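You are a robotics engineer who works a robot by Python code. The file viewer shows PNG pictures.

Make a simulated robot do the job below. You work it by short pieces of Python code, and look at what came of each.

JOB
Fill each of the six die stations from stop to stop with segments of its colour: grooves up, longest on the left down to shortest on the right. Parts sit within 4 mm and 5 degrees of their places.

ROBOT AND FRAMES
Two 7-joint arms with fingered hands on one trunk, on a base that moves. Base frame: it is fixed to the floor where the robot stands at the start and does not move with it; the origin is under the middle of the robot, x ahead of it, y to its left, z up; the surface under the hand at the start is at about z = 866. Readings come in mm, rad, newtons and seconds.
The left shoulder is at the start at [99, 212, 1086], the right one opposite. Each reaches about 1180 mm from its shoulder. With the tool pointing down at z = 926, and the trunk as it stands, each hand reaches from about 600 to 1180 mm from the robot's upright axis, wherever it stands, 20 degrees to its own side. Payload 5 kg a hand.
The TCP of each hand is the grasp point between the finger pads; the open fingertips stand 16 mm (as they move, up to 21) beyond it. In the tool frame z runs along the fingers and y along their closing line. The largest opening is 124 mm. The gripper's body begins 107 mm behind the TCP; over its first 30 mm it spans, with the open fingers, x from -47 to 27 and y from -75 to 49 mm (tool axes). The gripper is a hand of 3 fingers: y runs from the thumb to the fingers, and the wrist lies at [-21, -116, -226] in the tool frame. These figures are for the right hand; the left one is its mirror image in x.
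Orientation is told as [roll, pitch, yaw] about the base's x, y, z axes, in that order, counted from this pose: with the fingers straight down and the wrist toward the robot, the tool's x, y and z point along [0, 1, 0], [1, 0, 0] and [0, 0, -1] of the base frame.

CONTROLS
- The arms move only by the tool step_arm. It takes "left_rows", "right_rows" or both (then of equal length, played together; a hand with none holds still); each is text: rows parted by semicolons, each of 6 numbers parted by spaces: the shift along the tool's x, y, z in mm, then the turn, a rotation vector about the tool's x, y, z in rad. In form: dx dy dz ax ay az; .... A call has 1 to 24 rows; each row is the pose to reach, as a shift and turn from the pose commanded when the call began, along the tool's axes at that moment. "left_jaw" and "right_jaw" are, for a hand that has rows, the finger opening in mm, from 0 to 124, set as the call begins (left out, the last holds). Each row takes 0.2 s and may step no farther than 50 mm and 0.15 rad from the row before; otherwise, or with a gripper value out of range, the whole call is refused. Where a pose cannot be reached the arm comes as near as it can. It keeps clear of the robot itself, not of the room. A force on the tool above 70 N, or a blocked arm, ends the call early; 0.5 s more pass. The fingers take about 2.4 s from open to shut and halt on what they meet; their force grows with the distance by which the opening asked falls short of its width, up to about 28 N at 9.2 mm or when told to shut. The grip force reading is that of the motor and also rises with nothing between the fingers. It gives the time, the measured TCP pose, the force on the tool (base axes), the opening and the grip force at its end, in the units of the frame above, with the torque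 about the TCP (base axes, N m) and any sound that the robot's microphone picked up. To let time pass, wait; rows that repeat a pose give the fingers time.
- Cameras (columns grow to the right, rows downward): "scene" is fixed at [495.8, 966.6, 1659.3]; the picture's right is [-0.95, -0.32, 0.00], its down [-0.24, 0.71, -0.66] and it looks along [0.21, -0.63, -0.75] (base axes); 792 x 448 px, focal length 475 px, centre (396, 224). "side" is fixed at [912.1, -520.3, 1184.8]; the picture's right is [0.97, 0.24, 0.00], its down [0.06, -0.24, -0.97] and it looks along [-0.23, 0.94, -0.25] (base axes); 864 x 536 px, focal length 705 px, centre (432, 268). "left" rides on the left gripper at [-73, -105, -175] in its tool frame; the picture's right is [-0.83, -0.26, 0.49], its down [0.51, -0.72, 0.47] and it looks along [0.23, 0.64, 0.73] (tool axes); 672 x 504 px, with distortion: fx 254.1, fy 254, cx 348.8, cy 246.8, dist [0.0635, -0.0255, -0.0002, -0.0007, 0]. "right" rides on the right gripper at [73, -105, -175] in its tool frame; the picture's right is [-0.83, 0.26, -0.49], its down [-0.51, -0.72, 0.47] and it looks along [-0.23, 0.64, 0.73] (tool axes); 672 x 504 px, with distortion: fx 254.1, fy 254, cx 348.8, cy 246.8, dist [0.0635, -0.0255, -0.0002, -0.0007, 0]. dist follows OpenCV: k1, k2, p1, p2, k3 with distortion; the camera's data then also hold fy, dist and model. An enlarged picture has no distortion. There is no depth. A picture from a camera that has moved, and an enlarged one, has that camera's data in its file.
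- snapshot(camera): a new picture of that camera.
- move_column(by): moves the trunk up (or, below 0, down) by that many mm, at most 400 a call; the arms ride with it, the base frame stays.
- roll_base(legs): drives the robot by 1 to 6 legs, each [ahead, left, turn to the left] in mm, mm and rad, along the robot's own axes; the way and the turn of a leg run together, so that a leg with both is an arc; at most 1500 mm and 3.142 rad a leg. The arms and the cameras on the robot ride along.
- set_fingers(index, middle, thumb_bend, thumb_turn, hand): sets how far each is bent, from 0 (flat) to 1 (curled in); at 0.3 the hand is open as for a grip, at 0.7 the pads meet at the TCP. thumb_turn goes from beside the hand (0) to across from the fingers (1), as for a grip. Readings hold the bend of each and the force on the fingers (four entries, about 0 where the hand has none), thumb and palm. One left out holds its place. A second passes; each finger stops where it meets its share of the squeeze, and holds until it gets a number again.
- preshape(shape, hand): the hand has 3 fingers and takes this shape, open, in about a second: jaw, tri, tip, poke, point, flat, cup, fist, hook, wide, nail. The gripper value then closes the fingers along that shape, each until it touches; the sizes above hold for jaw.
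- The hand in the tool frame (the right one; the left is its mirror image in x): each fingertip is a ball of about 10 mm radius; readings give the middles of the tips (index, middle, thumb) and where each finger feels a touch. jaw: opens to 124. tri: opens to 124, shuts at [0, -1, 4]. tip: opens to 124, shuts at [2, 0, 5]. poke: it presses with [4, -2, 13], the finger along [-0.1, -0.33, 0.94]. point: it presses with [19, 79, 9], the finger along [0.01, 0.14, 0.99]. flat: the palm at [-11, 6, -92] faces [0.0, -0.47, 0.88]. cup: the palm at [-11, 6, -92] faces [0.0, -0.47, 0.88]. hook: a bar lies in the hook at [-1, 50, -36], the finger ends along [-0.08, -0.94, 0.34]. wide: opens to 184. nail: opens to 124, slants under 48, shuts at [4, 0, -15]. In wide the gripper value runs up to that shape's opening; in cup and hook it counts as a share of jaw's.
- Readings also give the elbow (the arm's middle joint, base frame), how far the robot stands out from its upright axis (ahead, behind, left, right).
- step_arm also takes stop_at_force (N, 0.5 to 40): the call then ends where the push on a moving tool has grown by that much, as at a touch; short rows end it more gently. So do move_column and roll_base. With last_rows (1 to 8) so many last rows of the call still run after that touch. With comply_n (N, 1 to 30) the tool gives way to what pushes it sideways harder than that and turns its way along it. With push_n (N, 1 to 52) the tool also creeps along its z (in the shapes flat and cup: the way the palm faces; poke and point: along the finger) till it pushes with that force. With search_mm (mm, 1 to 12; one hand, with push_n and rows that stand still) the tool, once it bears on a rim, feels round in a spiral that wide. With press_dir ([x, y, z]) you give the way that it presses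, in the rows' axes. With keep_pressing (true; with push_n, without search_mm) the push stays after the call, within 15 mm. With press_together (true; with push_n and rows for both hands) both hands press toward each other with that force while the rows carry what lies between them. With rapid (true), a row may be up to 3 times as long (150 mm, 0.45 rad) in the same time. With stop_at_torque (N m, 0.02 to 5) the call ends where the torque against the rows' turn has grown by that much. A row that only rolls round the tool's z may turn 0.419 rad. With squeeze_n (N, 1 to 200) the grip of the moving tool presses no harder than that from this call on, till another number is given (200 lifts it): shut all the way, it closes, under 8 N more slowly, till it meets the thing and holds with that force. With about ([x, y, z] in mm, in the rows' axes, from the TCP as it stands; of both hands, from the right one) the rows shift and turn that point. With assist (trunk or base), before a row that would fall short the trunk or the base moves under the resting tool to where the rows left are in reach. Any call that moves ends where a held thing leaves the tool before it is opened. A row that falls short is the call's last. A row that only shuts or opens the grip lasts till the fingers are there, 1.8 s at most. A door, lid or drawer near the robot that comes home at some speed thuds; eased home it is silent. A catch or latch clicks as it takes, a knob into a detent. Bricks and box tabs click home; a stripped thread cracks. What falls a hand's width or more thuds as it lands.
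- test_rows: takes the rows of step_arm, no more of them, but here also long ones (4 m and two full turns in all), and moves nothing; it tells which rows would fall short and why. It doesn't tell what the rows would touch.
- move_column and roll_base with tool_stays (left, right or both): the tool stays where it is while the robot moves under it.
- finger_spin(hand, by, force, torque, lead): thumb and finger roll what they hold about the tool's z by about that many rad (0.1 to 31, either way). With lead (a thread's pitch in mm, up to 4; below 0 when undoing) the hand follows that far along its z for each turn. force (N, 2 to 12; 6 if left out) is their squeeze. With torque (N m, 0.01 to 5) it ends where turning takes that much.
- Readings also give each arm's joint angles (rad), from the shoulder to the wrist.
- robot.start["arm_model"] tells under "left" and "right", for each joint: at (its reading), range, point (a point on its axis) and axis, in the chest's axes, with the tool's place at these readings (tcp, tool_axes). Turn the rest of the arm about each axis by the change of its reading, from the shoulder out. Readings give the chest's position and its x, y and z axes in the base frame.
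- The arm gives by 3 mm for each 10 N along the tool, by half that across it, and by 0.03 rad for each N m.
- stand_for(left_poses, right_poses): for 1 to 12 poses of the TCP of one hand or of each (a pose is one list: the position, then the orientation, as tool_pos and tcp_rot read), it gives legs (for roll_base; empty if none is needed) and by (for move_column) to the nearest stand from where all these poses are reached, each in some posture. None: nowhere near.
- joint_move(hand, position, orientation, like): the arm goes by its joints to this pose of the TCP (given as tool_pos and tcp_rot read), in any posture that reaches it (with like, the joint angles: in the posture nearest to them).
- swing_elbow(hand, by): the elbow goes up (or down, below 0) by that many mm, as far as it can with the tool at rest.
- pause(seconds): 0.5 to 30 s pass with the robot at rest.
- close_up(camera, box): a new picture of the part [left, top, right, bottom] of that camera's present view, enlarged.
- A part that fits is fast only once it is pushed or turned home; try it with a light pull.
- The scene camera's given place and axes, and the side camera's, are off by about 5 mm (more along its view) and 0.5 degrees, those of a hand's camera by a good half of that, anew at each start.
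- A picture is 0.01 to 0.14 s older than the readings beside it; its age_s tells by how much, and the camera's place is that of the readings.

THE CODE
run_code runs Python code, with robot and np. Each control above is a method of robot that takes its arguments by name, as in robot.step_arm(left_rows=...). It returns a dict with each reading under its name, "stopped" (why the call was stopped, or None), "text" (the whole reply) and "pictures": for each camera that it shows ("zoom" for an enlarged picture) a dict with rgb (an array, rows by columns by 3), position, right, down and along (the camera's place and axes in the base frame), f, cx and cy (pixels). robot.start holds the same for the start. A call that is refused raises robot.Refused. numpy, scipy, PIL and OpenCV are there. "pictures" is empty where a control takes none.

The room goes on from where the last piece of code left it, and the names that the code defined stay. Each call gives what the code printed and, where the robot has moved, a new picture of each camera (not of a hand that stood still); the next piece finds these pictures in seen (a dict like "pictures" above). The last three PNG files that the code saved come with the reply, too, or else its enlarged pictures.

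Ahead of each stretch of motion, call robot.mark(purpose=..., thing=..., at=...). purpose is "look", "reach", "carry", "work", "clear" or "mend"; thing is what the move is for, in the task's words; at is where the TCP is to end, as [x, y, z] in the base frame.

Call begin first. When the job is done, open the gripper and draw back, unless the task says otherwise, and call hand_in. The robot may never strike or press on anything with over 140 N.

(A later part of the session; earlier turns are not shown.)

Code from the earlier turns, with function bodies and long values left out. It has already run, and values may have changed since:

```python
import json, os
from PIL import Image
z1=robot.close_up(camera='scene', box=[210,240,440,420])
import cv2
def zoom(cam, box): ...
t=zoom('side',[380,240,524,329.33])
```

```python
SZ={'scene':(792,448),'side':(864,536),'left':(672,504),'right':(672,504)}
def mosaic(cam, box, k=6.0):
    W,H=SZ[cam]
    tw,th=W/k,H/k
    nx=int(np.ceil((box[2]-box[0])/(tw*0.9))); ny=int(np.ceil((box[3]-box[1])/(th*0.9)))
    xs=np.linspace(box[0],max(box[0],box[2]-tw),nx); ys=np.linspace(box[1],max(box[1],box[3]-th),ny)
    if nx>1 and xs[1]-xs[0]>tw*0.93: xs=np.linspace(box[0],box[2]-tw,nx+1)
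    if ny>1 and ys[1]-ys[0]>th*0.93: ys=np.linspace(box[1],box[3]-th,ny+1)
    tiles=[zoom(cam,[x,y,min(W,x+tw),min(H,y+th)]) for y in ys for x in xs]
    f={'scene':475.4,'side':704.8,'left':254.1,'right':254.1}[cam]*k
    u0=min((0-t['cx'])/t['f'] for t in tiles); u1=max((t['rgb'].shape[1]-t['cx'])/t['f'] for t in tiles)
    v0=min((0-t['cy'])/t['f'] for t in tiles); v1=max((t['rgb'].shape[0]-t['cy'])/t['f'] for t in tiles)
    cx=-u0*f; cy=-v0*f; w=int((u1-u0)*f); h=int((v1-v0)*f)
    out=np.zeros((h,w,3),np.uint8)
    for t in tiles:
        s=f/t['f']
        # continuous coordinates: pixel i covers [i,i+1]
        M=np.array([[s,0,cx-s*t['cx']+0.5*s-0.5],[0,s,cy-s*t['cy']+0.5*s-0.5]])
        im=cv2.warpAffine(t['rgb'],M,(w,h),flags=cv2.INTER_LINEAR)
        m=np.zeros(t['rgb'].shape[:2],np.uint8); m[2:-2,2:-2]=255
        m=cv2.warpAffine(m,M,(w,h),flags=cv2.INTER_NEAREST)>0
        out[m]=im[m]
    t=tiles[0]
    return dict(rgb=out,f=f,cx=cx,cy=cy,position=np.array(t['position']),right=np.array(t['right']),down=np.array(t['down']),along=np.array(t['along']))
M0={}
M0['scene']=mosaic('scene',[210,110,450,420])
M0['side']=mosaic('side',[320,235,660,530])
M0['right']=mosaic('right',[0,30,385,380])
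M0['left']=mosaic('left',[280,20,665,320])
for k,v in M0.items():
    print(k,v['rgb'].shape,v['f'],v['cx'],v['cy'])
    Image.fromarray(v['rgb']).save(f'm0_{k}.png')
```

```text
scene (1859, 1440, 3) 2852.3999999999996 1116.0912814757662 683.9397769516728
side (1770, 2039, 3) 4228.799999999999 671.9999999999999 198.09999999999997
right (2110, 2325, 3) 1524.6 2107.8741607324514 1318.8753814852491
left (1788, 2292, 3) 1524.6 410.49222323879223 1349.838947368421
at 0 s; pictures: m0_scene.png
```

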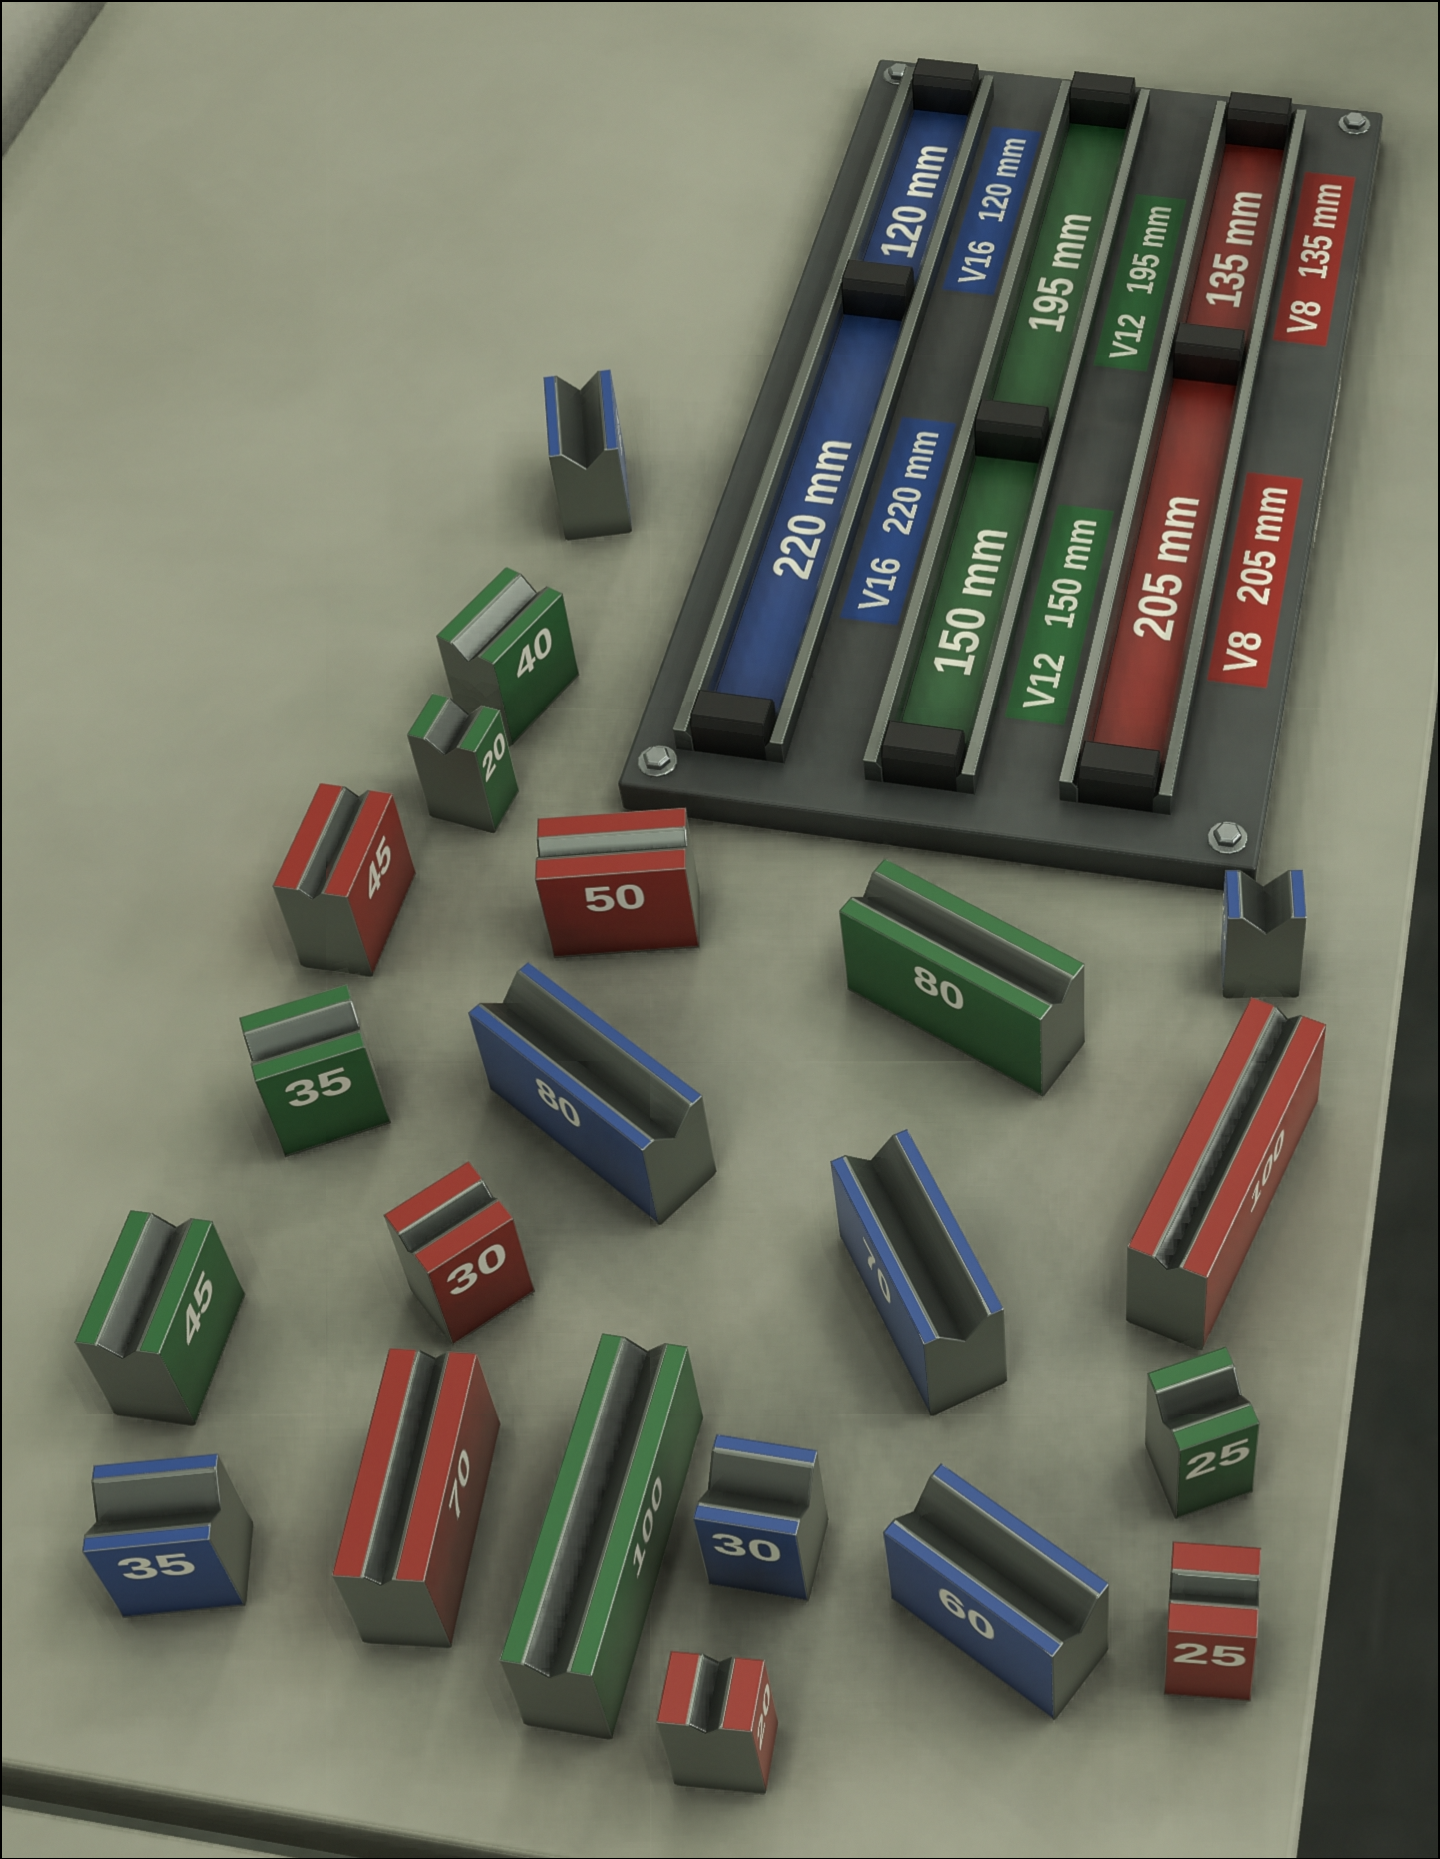

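View /workdir/runs/start0/m0_side.png

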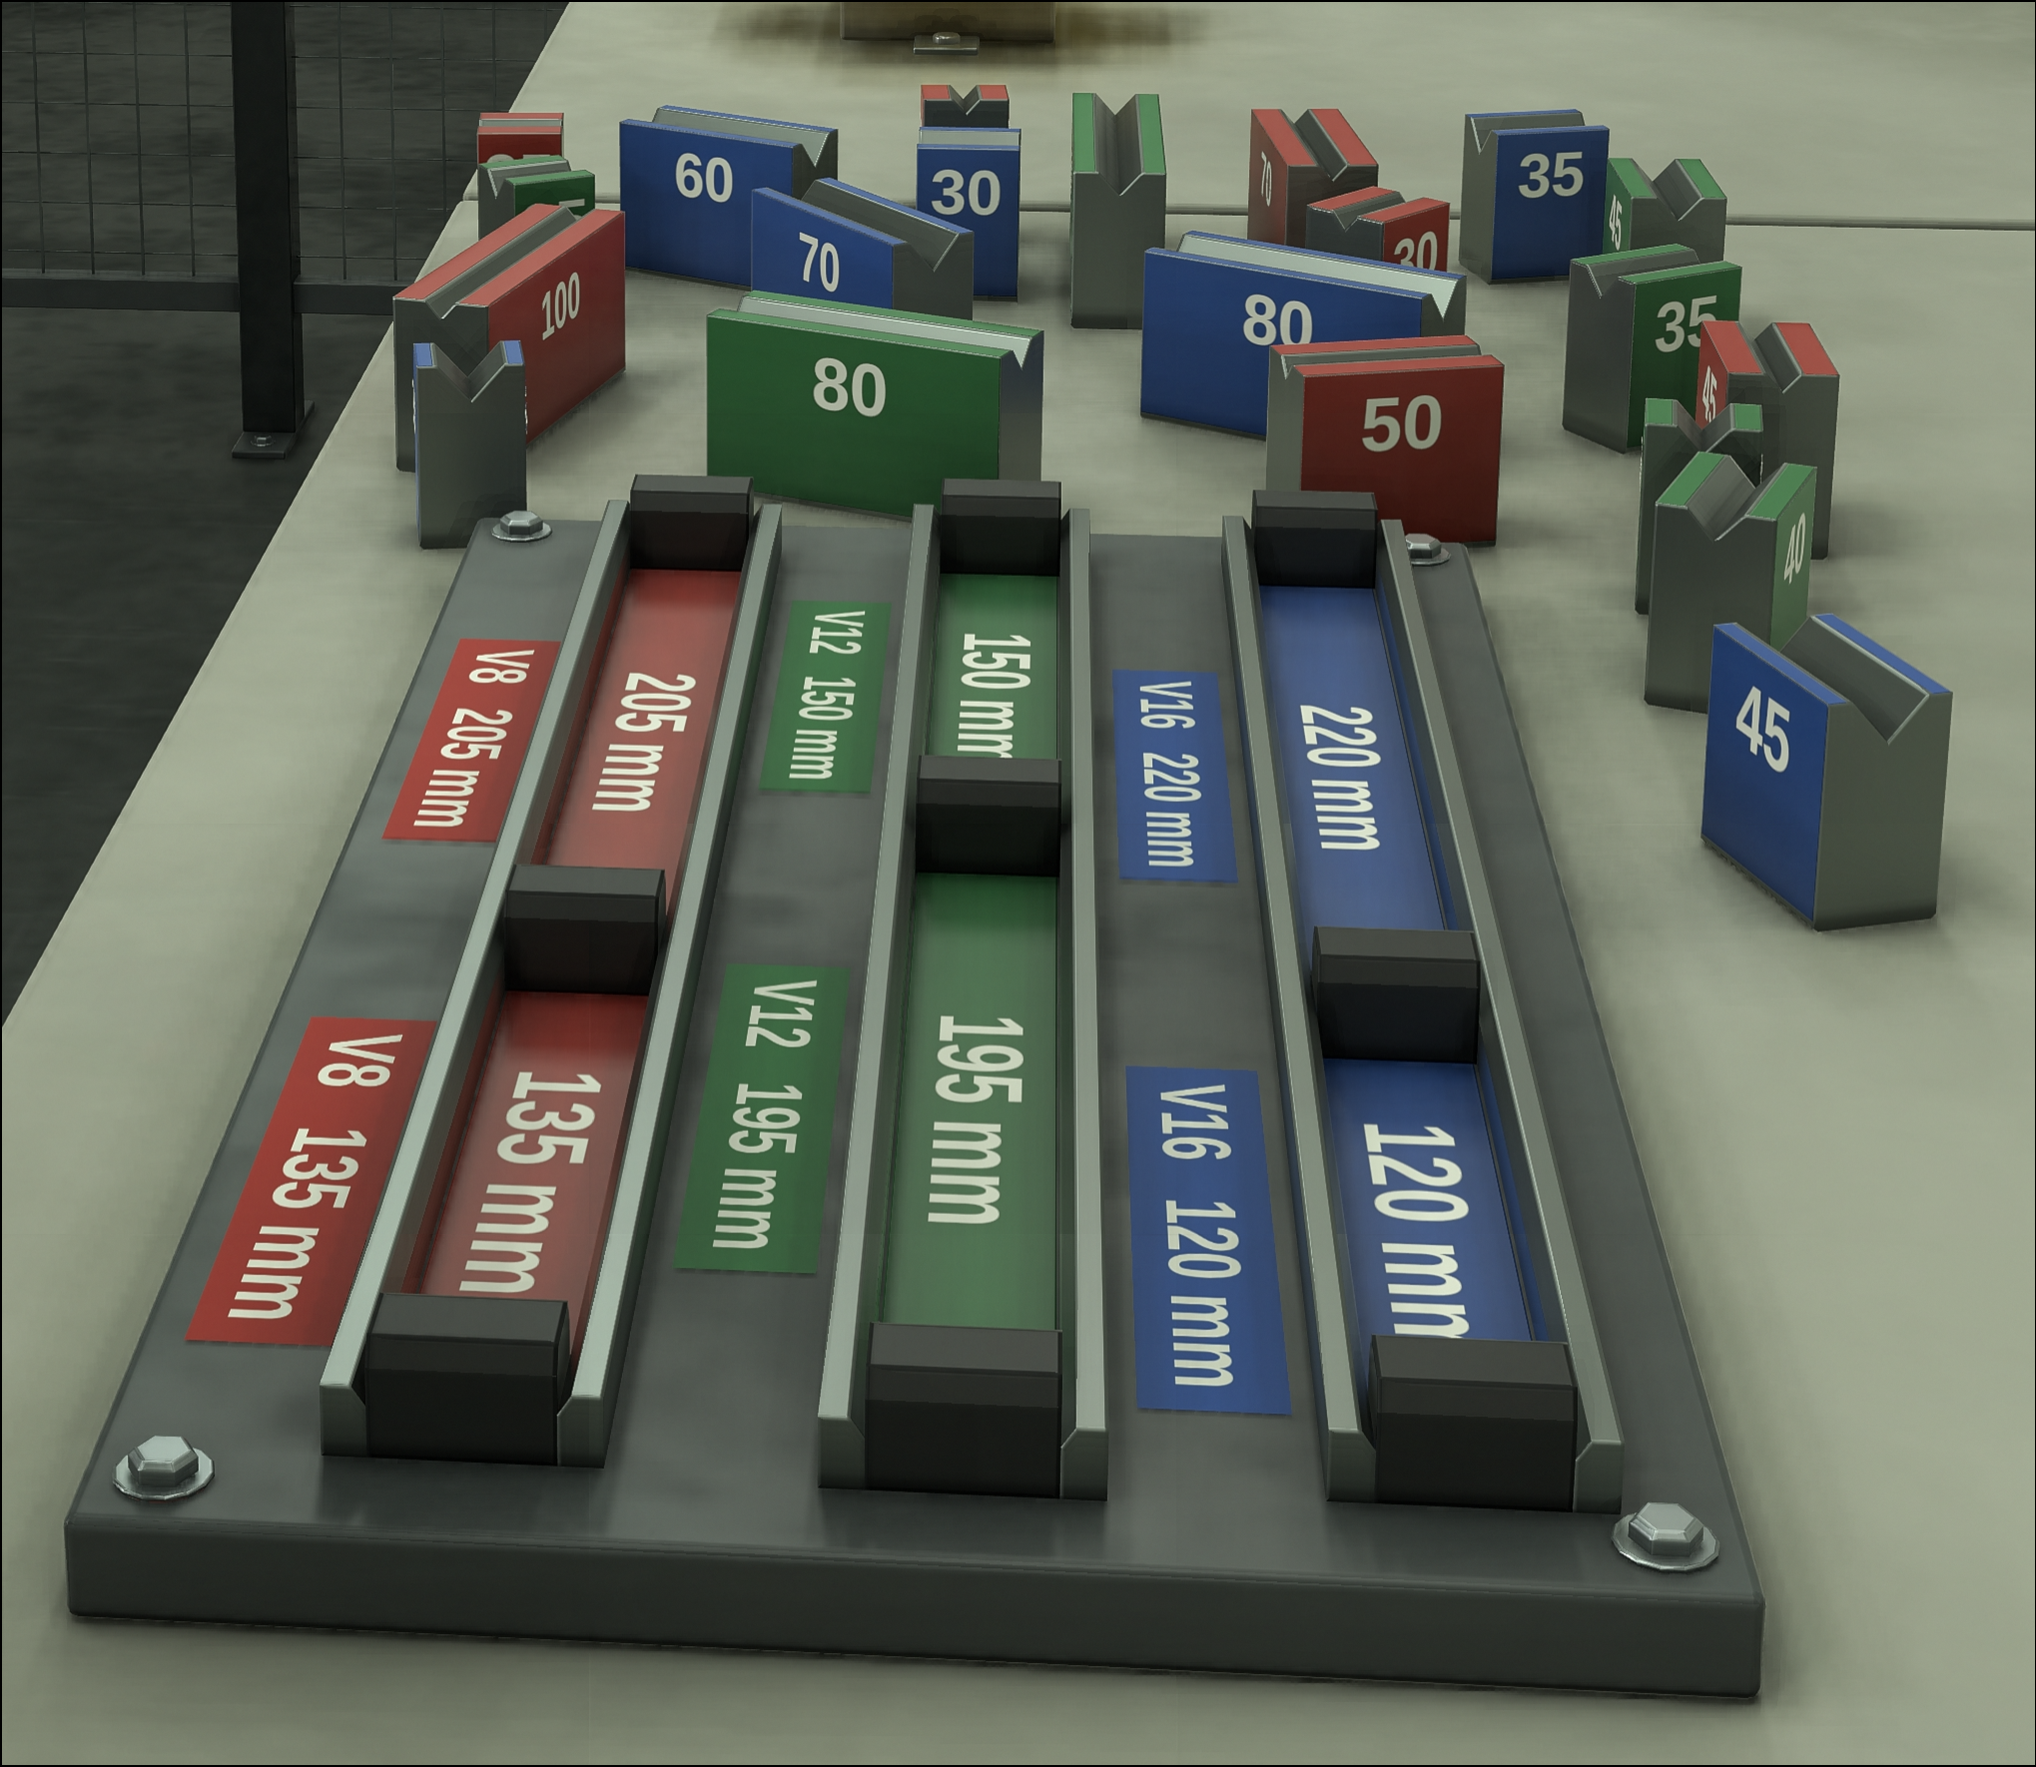

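View /workdir/runs/start0/m0_right.png

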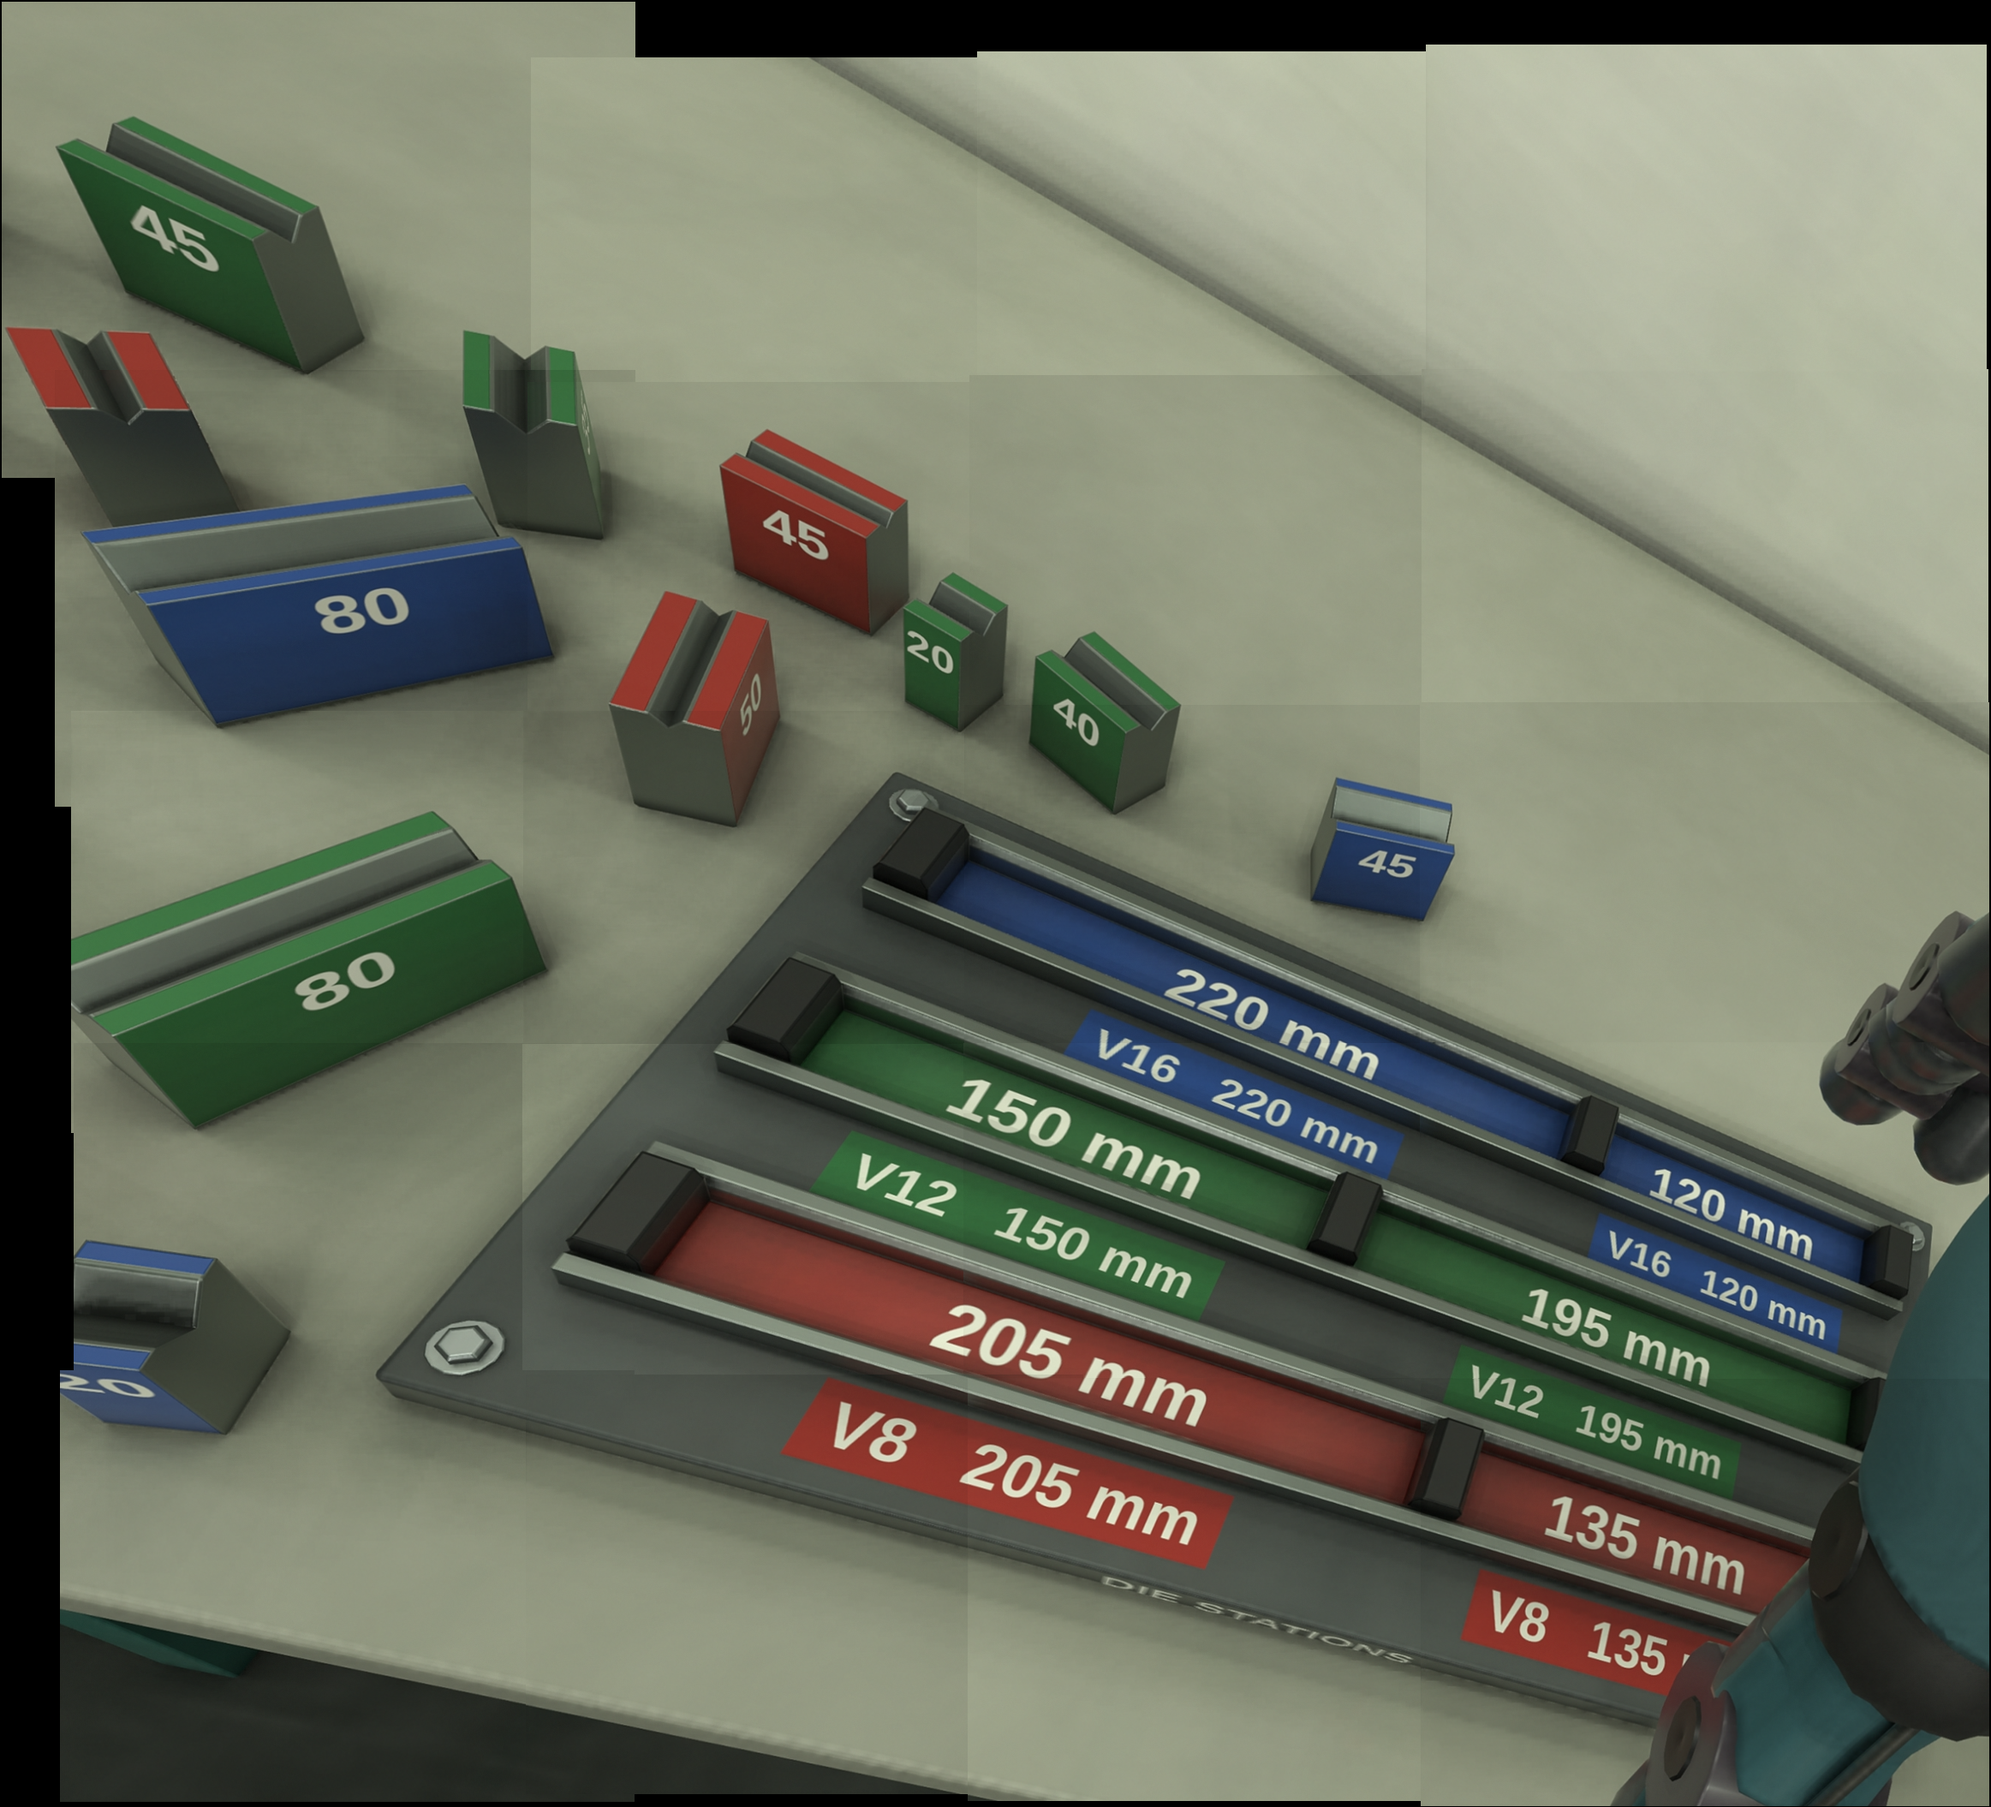

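View /workdir/runs/start0/m0_left.png

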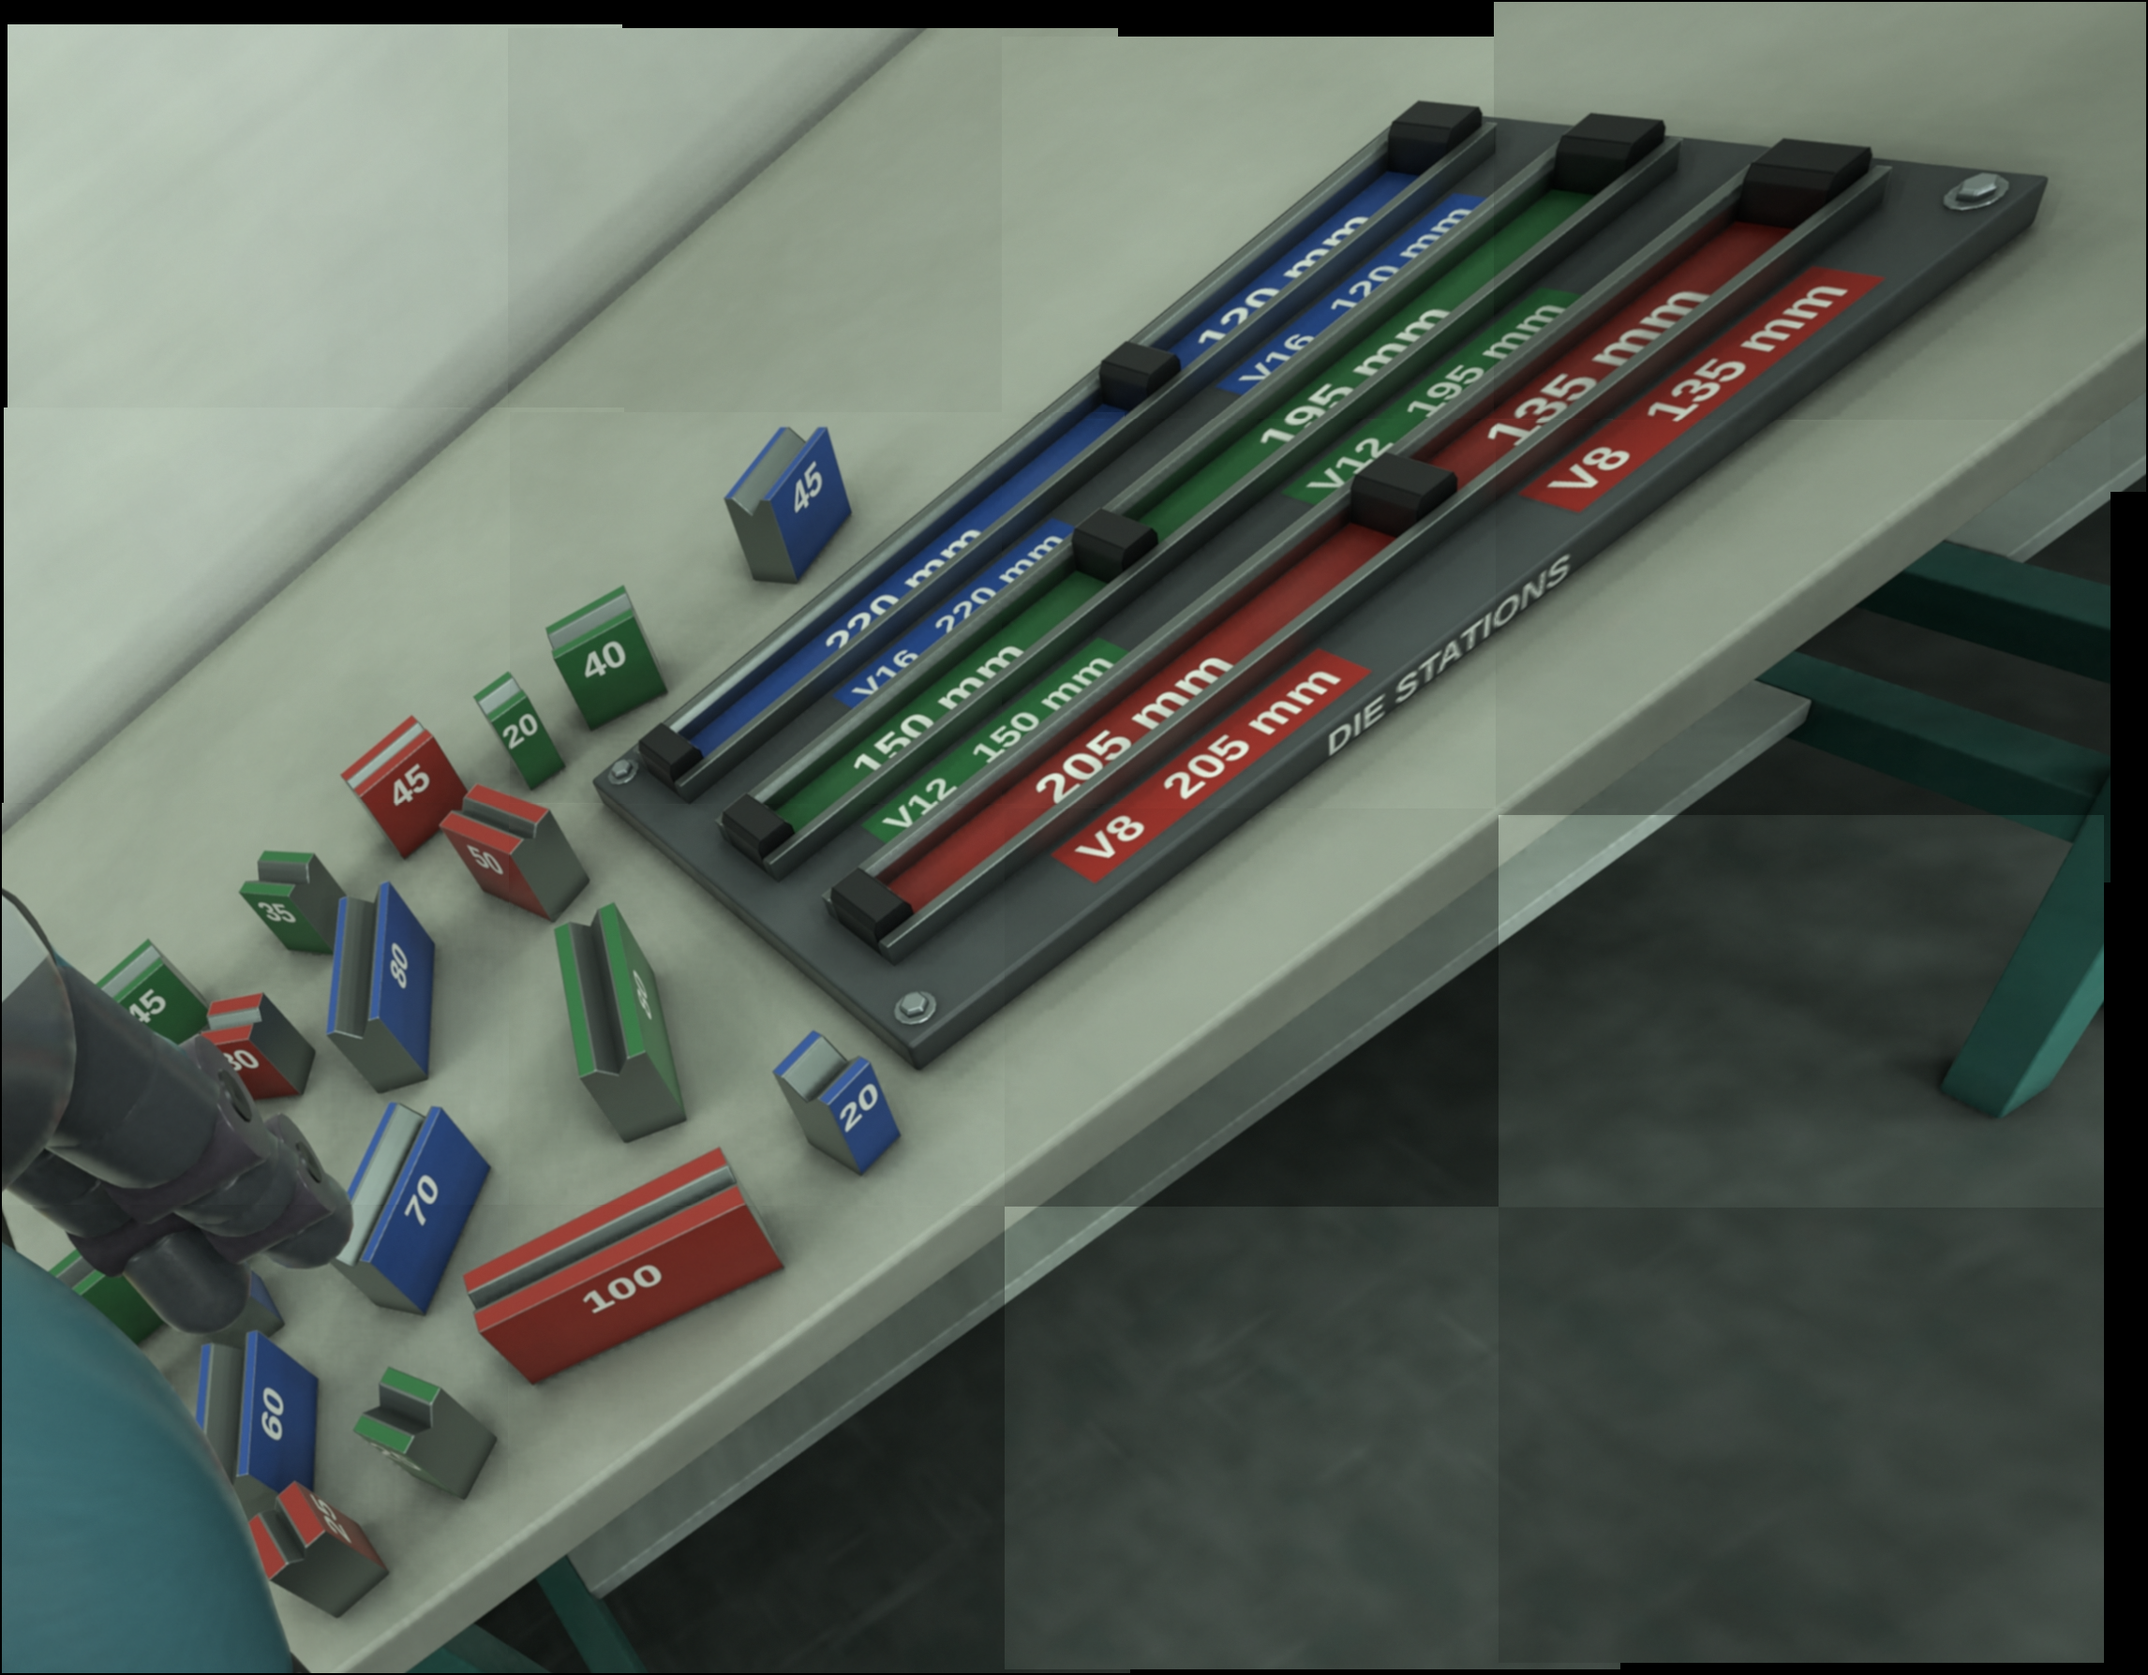

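```python
from scipy.optimize import least_squares
from scipy.spatial.transform import Rotation as Rot
import copy, pickle
def camR(c):
    R=np.array([c['right'],c['down'],c['along']],float)
    U,_,Vt=np.linalg.svd(R); return U@Vt
def proj(c,P):
    P=np.atleast_2d(P); Q=(P-c['position'])@camR(c).T
    return np.stack([c['f']*Q[:,0]/Q[:,2]+c['cx'],c['f']*Q[:,1]/Q[:,2]+c['cy']],1)
def ray(c,uv):
    d=np.array([(uv[0]-c['cx'])/c['f'],(uv[1]-c['cy'])/c['f'],1.0])@camR(c); return d/np.linalg.norm(d)
def onz(c,uv,z):
    d=ray(c,uv); return c['position']+d*(z-c['position'][2])/d[2]
def tri(obs):
    A=np.zeros((3,3)); b=np.zeros(3)
    for c,uv in obs:
        d=ray(c,uv); Mx=np.eye(3)-np.outer(d,d); A+=Mx; b+=Mx@c['position']
    p=np.linalg.solve(A,b)
    return p,[np.linalg.norm((np.eye(3)-np.outer(ray(c,uv),ray(c,uv)))@(p-c['position'])) for c,uv in obs]
def adj(c,d):
    o={k:v for k,v in c.items()}
    R=camR(c)@Rot.from_rotvec(d[3:6]).as_matrix().T
    o['position']=c['position']+d[:3]; o['right'],o['down'],o['along']=R
    return o
sr=2325/2016; sl=2292/2184
pts={
'boltA':dict(scene=(657,757),side=(1425,541),right=(924,810),left=(631,782)),
'boltB':dict(scene=(1227,833),side=(521,518),right=(467,1361),left=(930,1021)),
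'boltC':dict(scene=(1355,121),side=(164,1452),left=(2013,186)),
'boltD':dict(scene=(897,71),side=(1668,1519)),
'l205a':dict(scene=(1266,687),side=(462,640),right=(791,1471),left=(1112,898)),
'l205b':dict(scene=(1302,479),side=(383,840),right=(1221,1590),left=(1394,682)),
'l205c':dict(scene=(1207,681),right=(838,1396),left=(1069,870)),
'l205d':dict(scene=(1245,474),right=(1250,1516),left=(1343,659)),
'l135a':dict(scene=(1326,346),side=(311,1019),right=(1480,1657),left=(1607,521)),
'l135b':dict(scene=(1355,178),side=(186,1342),left=(1916,284)),
'l150c':dict(scene=(1008,717),side=(892,604),right=(863,1146),left=(876,843)),
'l150d':dict(scene=(1057,506),side=(871,795),right=(1241,1278),left=(1118,649)),
'l195c':dict(scene=(1094,365),side=(852,969),right=(1480,1362),left=(1303,500)),
'l195d':dict(scene=(1133,194),side=(816,1276),right=(1763,1461),left=(1565,293)),
'l220d':dict(scene=(904,418),side=(1239,884),right=(1421,1150)),
'l120d':dict(scene=(993,127),side=(1293,1417),right=(1866,1328),left=(1480,197)),
'B45a':dict(scene=(618,449),side=(1717,627),right=(1353,840),left=(780,516)),
'B45b':dict(scene=(610,371),side=(1831,708),right=(1473,864),left=(841,435)),
'B45c':dict(scene=(544,378),side=(1955,693),right=(1470,814),left=(796,435)),
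'R100a':dict(scene=(1326,1024),side=(394,298),left=(759,1224)),
'R100b':dict(scene=(1253,998),side=(489,307),left=(733,1167)),
'R100c':dict(scene=(1127,1247),side=(626,212),left=(471,1298)),
'G80a':dict(scene=(1084,966),side=(708,317),right=(114,1049),left=(659,1072)),
'G80b':dict(scene=(884,859),side=(1001,358),right=(518,889),left=(625,919)),
'G80c':dict(scene=(840,910),side=(1045,332),right=(439,821),left=(564,941)),
'B80a':dict(scene=(702,1097),side=(1147,253),right=(148,613),left=(387,1037)),
'B80b':dict(scene=(527,963),side=(1424,298),right=(528,553),left=(396,897)),
'B80c':dict(scene=(469,1013),side=(1468,278),right=(473,491),left=(346,913)),
'G45a':dict(scene=(212,1220),right=(257,243),side=(1624,200)),
'G45b':dict(scene=(131,1210),right=(323,210),side=(1729,198)),
'G45c':dict(scene=(75,1341),right=(135,118),side=(1702,160)),
'R45a':dict(scene=(392,793),right=(879,545),side=(1731,373),left=(440,748)),
'R45b':dict(scene=(321,784),right=(919,508),side=(1841,376),left=(420,728)),
'B60a':dict(scene=(940,1464),side=(794,147),left=(262,1354)),
'B60b':dict(scene=(884,1530),side=(839,130),left=(205,1367)),
'R25':dict(scene=(1173,1542),side=(563,135),left=(301,1507)),
}
del pts['G45a']['side']
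for p in pts.values():
    if 'right' in p: p['right']=tuple(np.array(p['right'])*sr)
    if 'left' in p: p['left']=tuple(np.array(p['left'])*sl)
cams=['scene','side','right','left']; names=list(pts)
X0=np.array([tri([(M0[c],uv) for c,uv in pts[n].items()])[0] for n in names])
sig={'scene':[4,4,4,.006,.006,.006],'side':[4,4,4,.006,.006,.006],'right':[2,2,2,.004,.004,.004],'left':[2,2,2,.004,.004,.004]}
def res(x):
    C={c:adj(M0[c],x[6*i:6*i+6]) for i,c in enumerate(cams)}; X=x[24:].reshape(-1,3); r=[]
    for n,P in zip(names,X):
        for c,uv in pts[n].items(): r+=list((proj(C[c],P)[0]-uv)/1.5)
    for i,c in enumerate(cams): r+=list(x[6*i:6*i+6]/sig[c])
    return np.array(r)
s=least_squares(res,np.r_[np.zeros(24),X0.ravel()],loss='soft_l1',x_scale='jac')
np.set_printoptions(precision=3,suppress=True,linewidth=160)
print(s.x[:24].reshape(4,6))
C0={c:adj(M0[c],s.x[6*i:6*i+6]) for i,c in enumerate(cams)}
for n,P in zip(names,s.x[24:].reshape(-1,3)):
    print(n,P.round(1),{c:round(float(np.linalg.norm(proj(C0[c],P)[0]-uv)),1) for c,uv in pts[n].items()})
```

```text
[[ 3.078  1.976 -7.246  0.002  0.003 -0.002]
 [ 2.798 -1.919 -3.115  0.001 -0.     0.003]
 [-2.474  3.459  1.595  0.001  0.    -0.001]
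 [ 0.379 -3.544  0.245 -0.001 -0.004  0.   ]]
boltA [858.4 403.9 867.5] {'scene': 1.3, 'side': 3.1, 'right': 1.0, 'left': 0.5}
boltB [654.7 371.3 866.9] {'scene': 1.4, 'side': 0.8, 'right': 0.5, 'left': 0.7}
boltC [718.4 -29.1 867. ] {'scene': 2.4, 'side': 0.5, 'left': 0.7}
boltD [921.6   3.8 867.5] {'scene': 1.0, 'side': 0.3}
l205a [662.1 300.  863.5] {'scene': 1.0, 'side': 0.6, 'right': 0.1, 'left': 2.0}
l205b [679.1 191.5 863.5] {'scene': 0.2, 'side': 0.0, 'right': 1.6, 'left': 1.7}
l205c [683.2 303.5 863.5] {'scene': 0.5, 'right': 0.5, 'left': 0.5}
l205d [700.7 194.8 863.1] {'scene': 2.3, 'right': 0.8, 'left': 2.0}
l135a [691.2 114.2 863.4] {'scene': 0.3, 'side': 0.9, 'right': 3.6, 'left': 0.3}
l135b [708.4   6.3 863.2] {'scene': 0.8, 'side': 0.1, 'left': 0.4}
l150c [747.5 343.8 863.7] {'scene': 2.5, 'side': 0.7, 'right': 0.6, 'left': 2.7}
l150d [764.9 235.6 863.7] {'scene': 1.4, 'side': 0.4, 'right': 0.2, 'left': 0.8}
l195c [777.6 155.7 864. ] {'scene': 0.8, 'side': 0.5, 'right': 0.8, 'left': 1.0}
l195d [794.8  47.6 863.6] {'scene': 3.1, 'side': 1.5, 'right': 0.3, 'left': 1.3}
l220d [839.6 209.5 864. ] {'scene': 1.2, 'side': 0.8, 'right': 0.6}
l120d [869.2  23.6 864. ] {'scene': 0.1, 'side': 0.5, 'right': 0.6, 'left': 0.8}
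B45a [923.3 289.2 893.7] {'scene': 1.9, 'side': 0.2, 'right': 0.7, 'left': 5.9}
B45b [944.5 249.6 893.8] {'scene': 0.3, 'side': 1.0, 'right': 1.5, 'left': 0.8}
B45c [967.1 261.7 894.2] {'scene': 0.5, 'side': 0.3, 'right': 0.6, 'left': 2.1}
R100a [597.3 455.8 893. ] {'scene': 0.3, 'side': 0.1, 'left': 0.2}
R100b [622.7 453.4 893. ] {'scene': 1.2, 'side': 0.9, 'left': 0.2}
R100c [632.2 552.7 893.1] {'scene': 0.4, 'side': 0.2, 'left': 0.6}
G80a [678.  458.5 892.7] {'scene': 0.3, 'side': 0.6, 'right': 0.6, 'left': 2.6}
G80b [755.1 438.8 893.4] {'scene': 1.2, 'side': 0.8, 'right': 0.4, 'left': 0.8}
G80c [761.6 463.5 893.8] {'scene': 0.6, 'side': 1.2, 'right': 0.5, 'left': 3.0}
B80a [775.2 544.4 893.2] {'scene': 0.4, 'side': 0.7, 'right': 0.4, 'left': 2.0}
B80b [849.4 515.6 894. ] {'scene': 0.9, 'side': 0.8, 'right': 0.3, 'left': 0.6}
B80c [858.9 539.  893.8] {'scene': 0.8, 'side': 1.4, 'right': 0.7, 'left': 2.4}
G45a [897.6 632.2 894.3] {'scene': 0.1, 'right': 0.1}
G45b [922.6 636.9 894.3] {'scene': 0.2, 'right': 0.4, 'side': 0.3}
G45c [914.8 680.8 894.3] {'scene': 0.7, 'right': 0.5, 'side': 0.5}
R45a [924.6 466.2 894.3] {'scene': 0.2, 'right': 0.5, 'side': 0.4, 'left': 1.0}
R45b [949.6 470.2 894.1] {'scene': 0.4, 'right': 0.4, 'side': 0.6, 'left': 0.6}
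B60a [660.7 636.  893.3] {'scene': 0.6, 'side': 0.5, 'left': 0.3}
B60b [668.9 659.7 893.7] {'scene': 0.7, 'side': 1.0, 'left': 2.3}
R25 [591.1 637.  892.6] {'scene': 0.6, 'side': 0.3, 'left': 0.4}
at 0 s; pictures: none, as the robot has not moved
```

```python
zp=863.6
S=C0['side']; SC=C0['scene']; RI=C0['right']; LE=C0['left']
a=s.x[24:].reshape(-1,3); P=dict(zip(names,a))
d=P['boltB']-P['boltC']; th=np.arctan2(-d[0],d[1]); print(np.degrees(th), np.linalg.norm(d), np.linalg.norm(P['boltA']-P['boltB']))
O=(P['boltA']+P['boltB']+P['boltC']+P['boltD'])/4; O[2]=zp
ev=np.array([np.cos(th),np.sin(th),0]); eu=np.array([-np.sin(th),np.cos(th),0])
def rk(p): return np.array([(p-O)@ev,(p-O)@eu,p[2]-zp]).round(1)
print(O)
def onu(c,uv,u):
    d=ray(c,uv); return c['position']+d*(u-(c['position']-O)@eu)/(d@eu)
print('bottoms')
for uv in [(322,1458),(368,1459),(557,1467),(604,1469),(820,1489),(866,1491),(1063,1500),(1108,1502),(1329,1502),(1378,1505),(1576,1512),(1622,1514)]:
    print(uv,rk(onz(S,uv,zp)))
ue=rk(onz(S,(866,1491),zp))[1]
for uv in [(820,1419),(850,1421),(866,1443),(1063,1449),(1079,1431),(1107,1432),(870,1399),(1063,1407)]:
    print(uv,rk(onu(S,uv,ue)))
print('stop feet side')
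for uv in [(631,571),(742,573),(942,575),(1058,577),(1262,587),(1377,589),(507,993),(649,996),(918,874),(1057,879),(1324,1060),(1477,1066)]:
    print(uv,rk(onz(S,uv,zp)))
print('stop feet scene')
for uv in [(915,109),(965,114),(1073,123),(1125,127),(1228,144),(1281,148),(845,314),(900,320),(979,458),(1038,463),(1176,380),(1234,385),(694,752),(768,760),(885,781),(957,789),(1081,801),(1156,809)]:
    print(uv,rk(onz(SC,uv,zp)))
print('stop tops')
for o in [[(S,(873,1325)),(SC,(1134,88))],[(S,(871,1367)),(SC,(1135,78))],[(S,(922,757)),(SC,(1047,420))],[(S,(920,777)),(SC,(1048,406))],[(S,(945,480)),(SC,(962,749))],[(S,(945,494)),(SC,(965,729))]]:
    p,e=tri(o); print(rk(p),np.round(e,2))
print('table')
for o in [[(S,(1817,931)),(RI,np.array((1441,932))*sr),(LE,np.array((866,522))*sl)],[(SC,(1043,1095)),(RI,np.array((199,1142))*sr),(LE,np.array((697,1139))*sl)],[(SC,(1299,996)),(LE,np.array((875,1195))*sl)],[(SC,(372,976)),(LE,np.array((411,873))*sl),(RI,np.array((745,581))*sr)]]:
    p,e=tri(o); print(p,np.round(e,2))
```

```text
9.035240836447642 405.4805694666033 206.22720102784118
[788.274 187.455 863.6  ]
bottoms
(322, 1458) [ -81.8 -196.8    0. ]
(368, 1459) [ -75.4 -196.5    0. ]
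(557, 1467) [ -48.8 -196.2    0. ]
(604, 1469) [ -42.2 -196.2    0. ]
(820, 1489) [ -11.9 -198.6    0. ]
(866, 1491) [  -5.5 -198.6    0. ]
(1063, 1500) [  21.6 -198.4    0. ]
(1108, 1502) [  27.7 -198.4    0. ]
(1329, 1502) [  58.  -195.7    0. ]
(1378, 1505) [  64.7 -195.8    0. ]
(1576, 1512) [  91.6 -195.2    0. ]
(1622, 1514) [  97.8 -195.1    0. ]
(820, 1419) [ -12.  -198.6   10.8]
(850, 1421) [  -7.9 -198.6   10.7]
(866, 1443) [  -5.6 -198.6    7.4]
(1063, 1449) [  21.4 -198.6    7.9]
(1079, 1431) [  23.5 -198.6   10.8]
(1107, 1432) [  27.3 -198.6   10.8]
(870, 1399) [  -5.2 -198.6   14.2]
(1063, 1407) [  21.2 -198.6   14.3]
stop feet side
(631, 571) [-75.1 178.    0. ]
(742, 573) [-50.  178.8   0. ]
(942, 575) [ -5.1 181.5   0. ]
(1058, 577) [ 20.9 182.5   0. ]
(1262, 587) [ 66.2 179.9   0. ]
(1377, 589) [ 91.7 180.9   0. ]
(507, 993) [-75.1 -44.2   0. ]
(649, 996) [-50.2 -43.2   0. ]
(918, 874) [-5.2 13.9  0. ]
(1057, 879) [20.7 13.9  0. ]
(1324, 1060) [ 65.6 -58.    0. ]
(1477, 1066) [ 91.1 -58.    0. ]
stop feet scene
(915, 109) [  90.9 -181.9    0. ]
(965, 114) [  68.2 -182.1    0. ]
(1073, 123) [  19.8 -183.7    0. ]
(1125, 127) [  -3.3 -184.7    0. ]
(1228, 144) [ -49.9 -180.4    0. ]
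(1281, 148) [ -73.2 -181.5    0. ]
(845, 314) [ 91.  -43.6   0. ]
(900, 320) [ 67.7 -43.7   0. ]
(979, 458) [19.9 30.6  0. ]
(1038, 463) [-3.6 29.5  0. ]
(1176, 380) [-50.  -26.7   0. ]
(1234, 385) [-73.5 -27.6   0. ]
(694, 752) [ 91.6 195.2   0. ]
(768, 760) [ 64.5 194.4   0. ]
(885, 781) [ 21.1 197.   -0. ]
(957, 789) [ -5.  196.4   0. ]
(1081, 801) [-49.4 194.5   0. ]
(1156, 809) [-76.1 193.7  -0. ]
stop tops
[  -6.  -187.8   19.3] [0.73 0.73]
[  -5.4 -196.7   17.9] [0.3 0.3]
[-5.8 24.5 19. ] [0.77 0.77]
[-5.3 16.1 18.5] [0.15 0.15]
[ -5.9 193.   18.6] [0.88 0.88]
[ -5.4 183.6  18.4] [0.6 0.6]
table
[945.073 249.631 849.034] [0.41 0.16 0.29]
[687.35  466.043 831.866] [5.9  5.15 8.13]
[614.921 417.741 849.224] [0.21 0.21]
[918.286 510.368 849.397] [0.37 1.07 0.99]
at 0 s; pictures: none, as the robot has not moved
```

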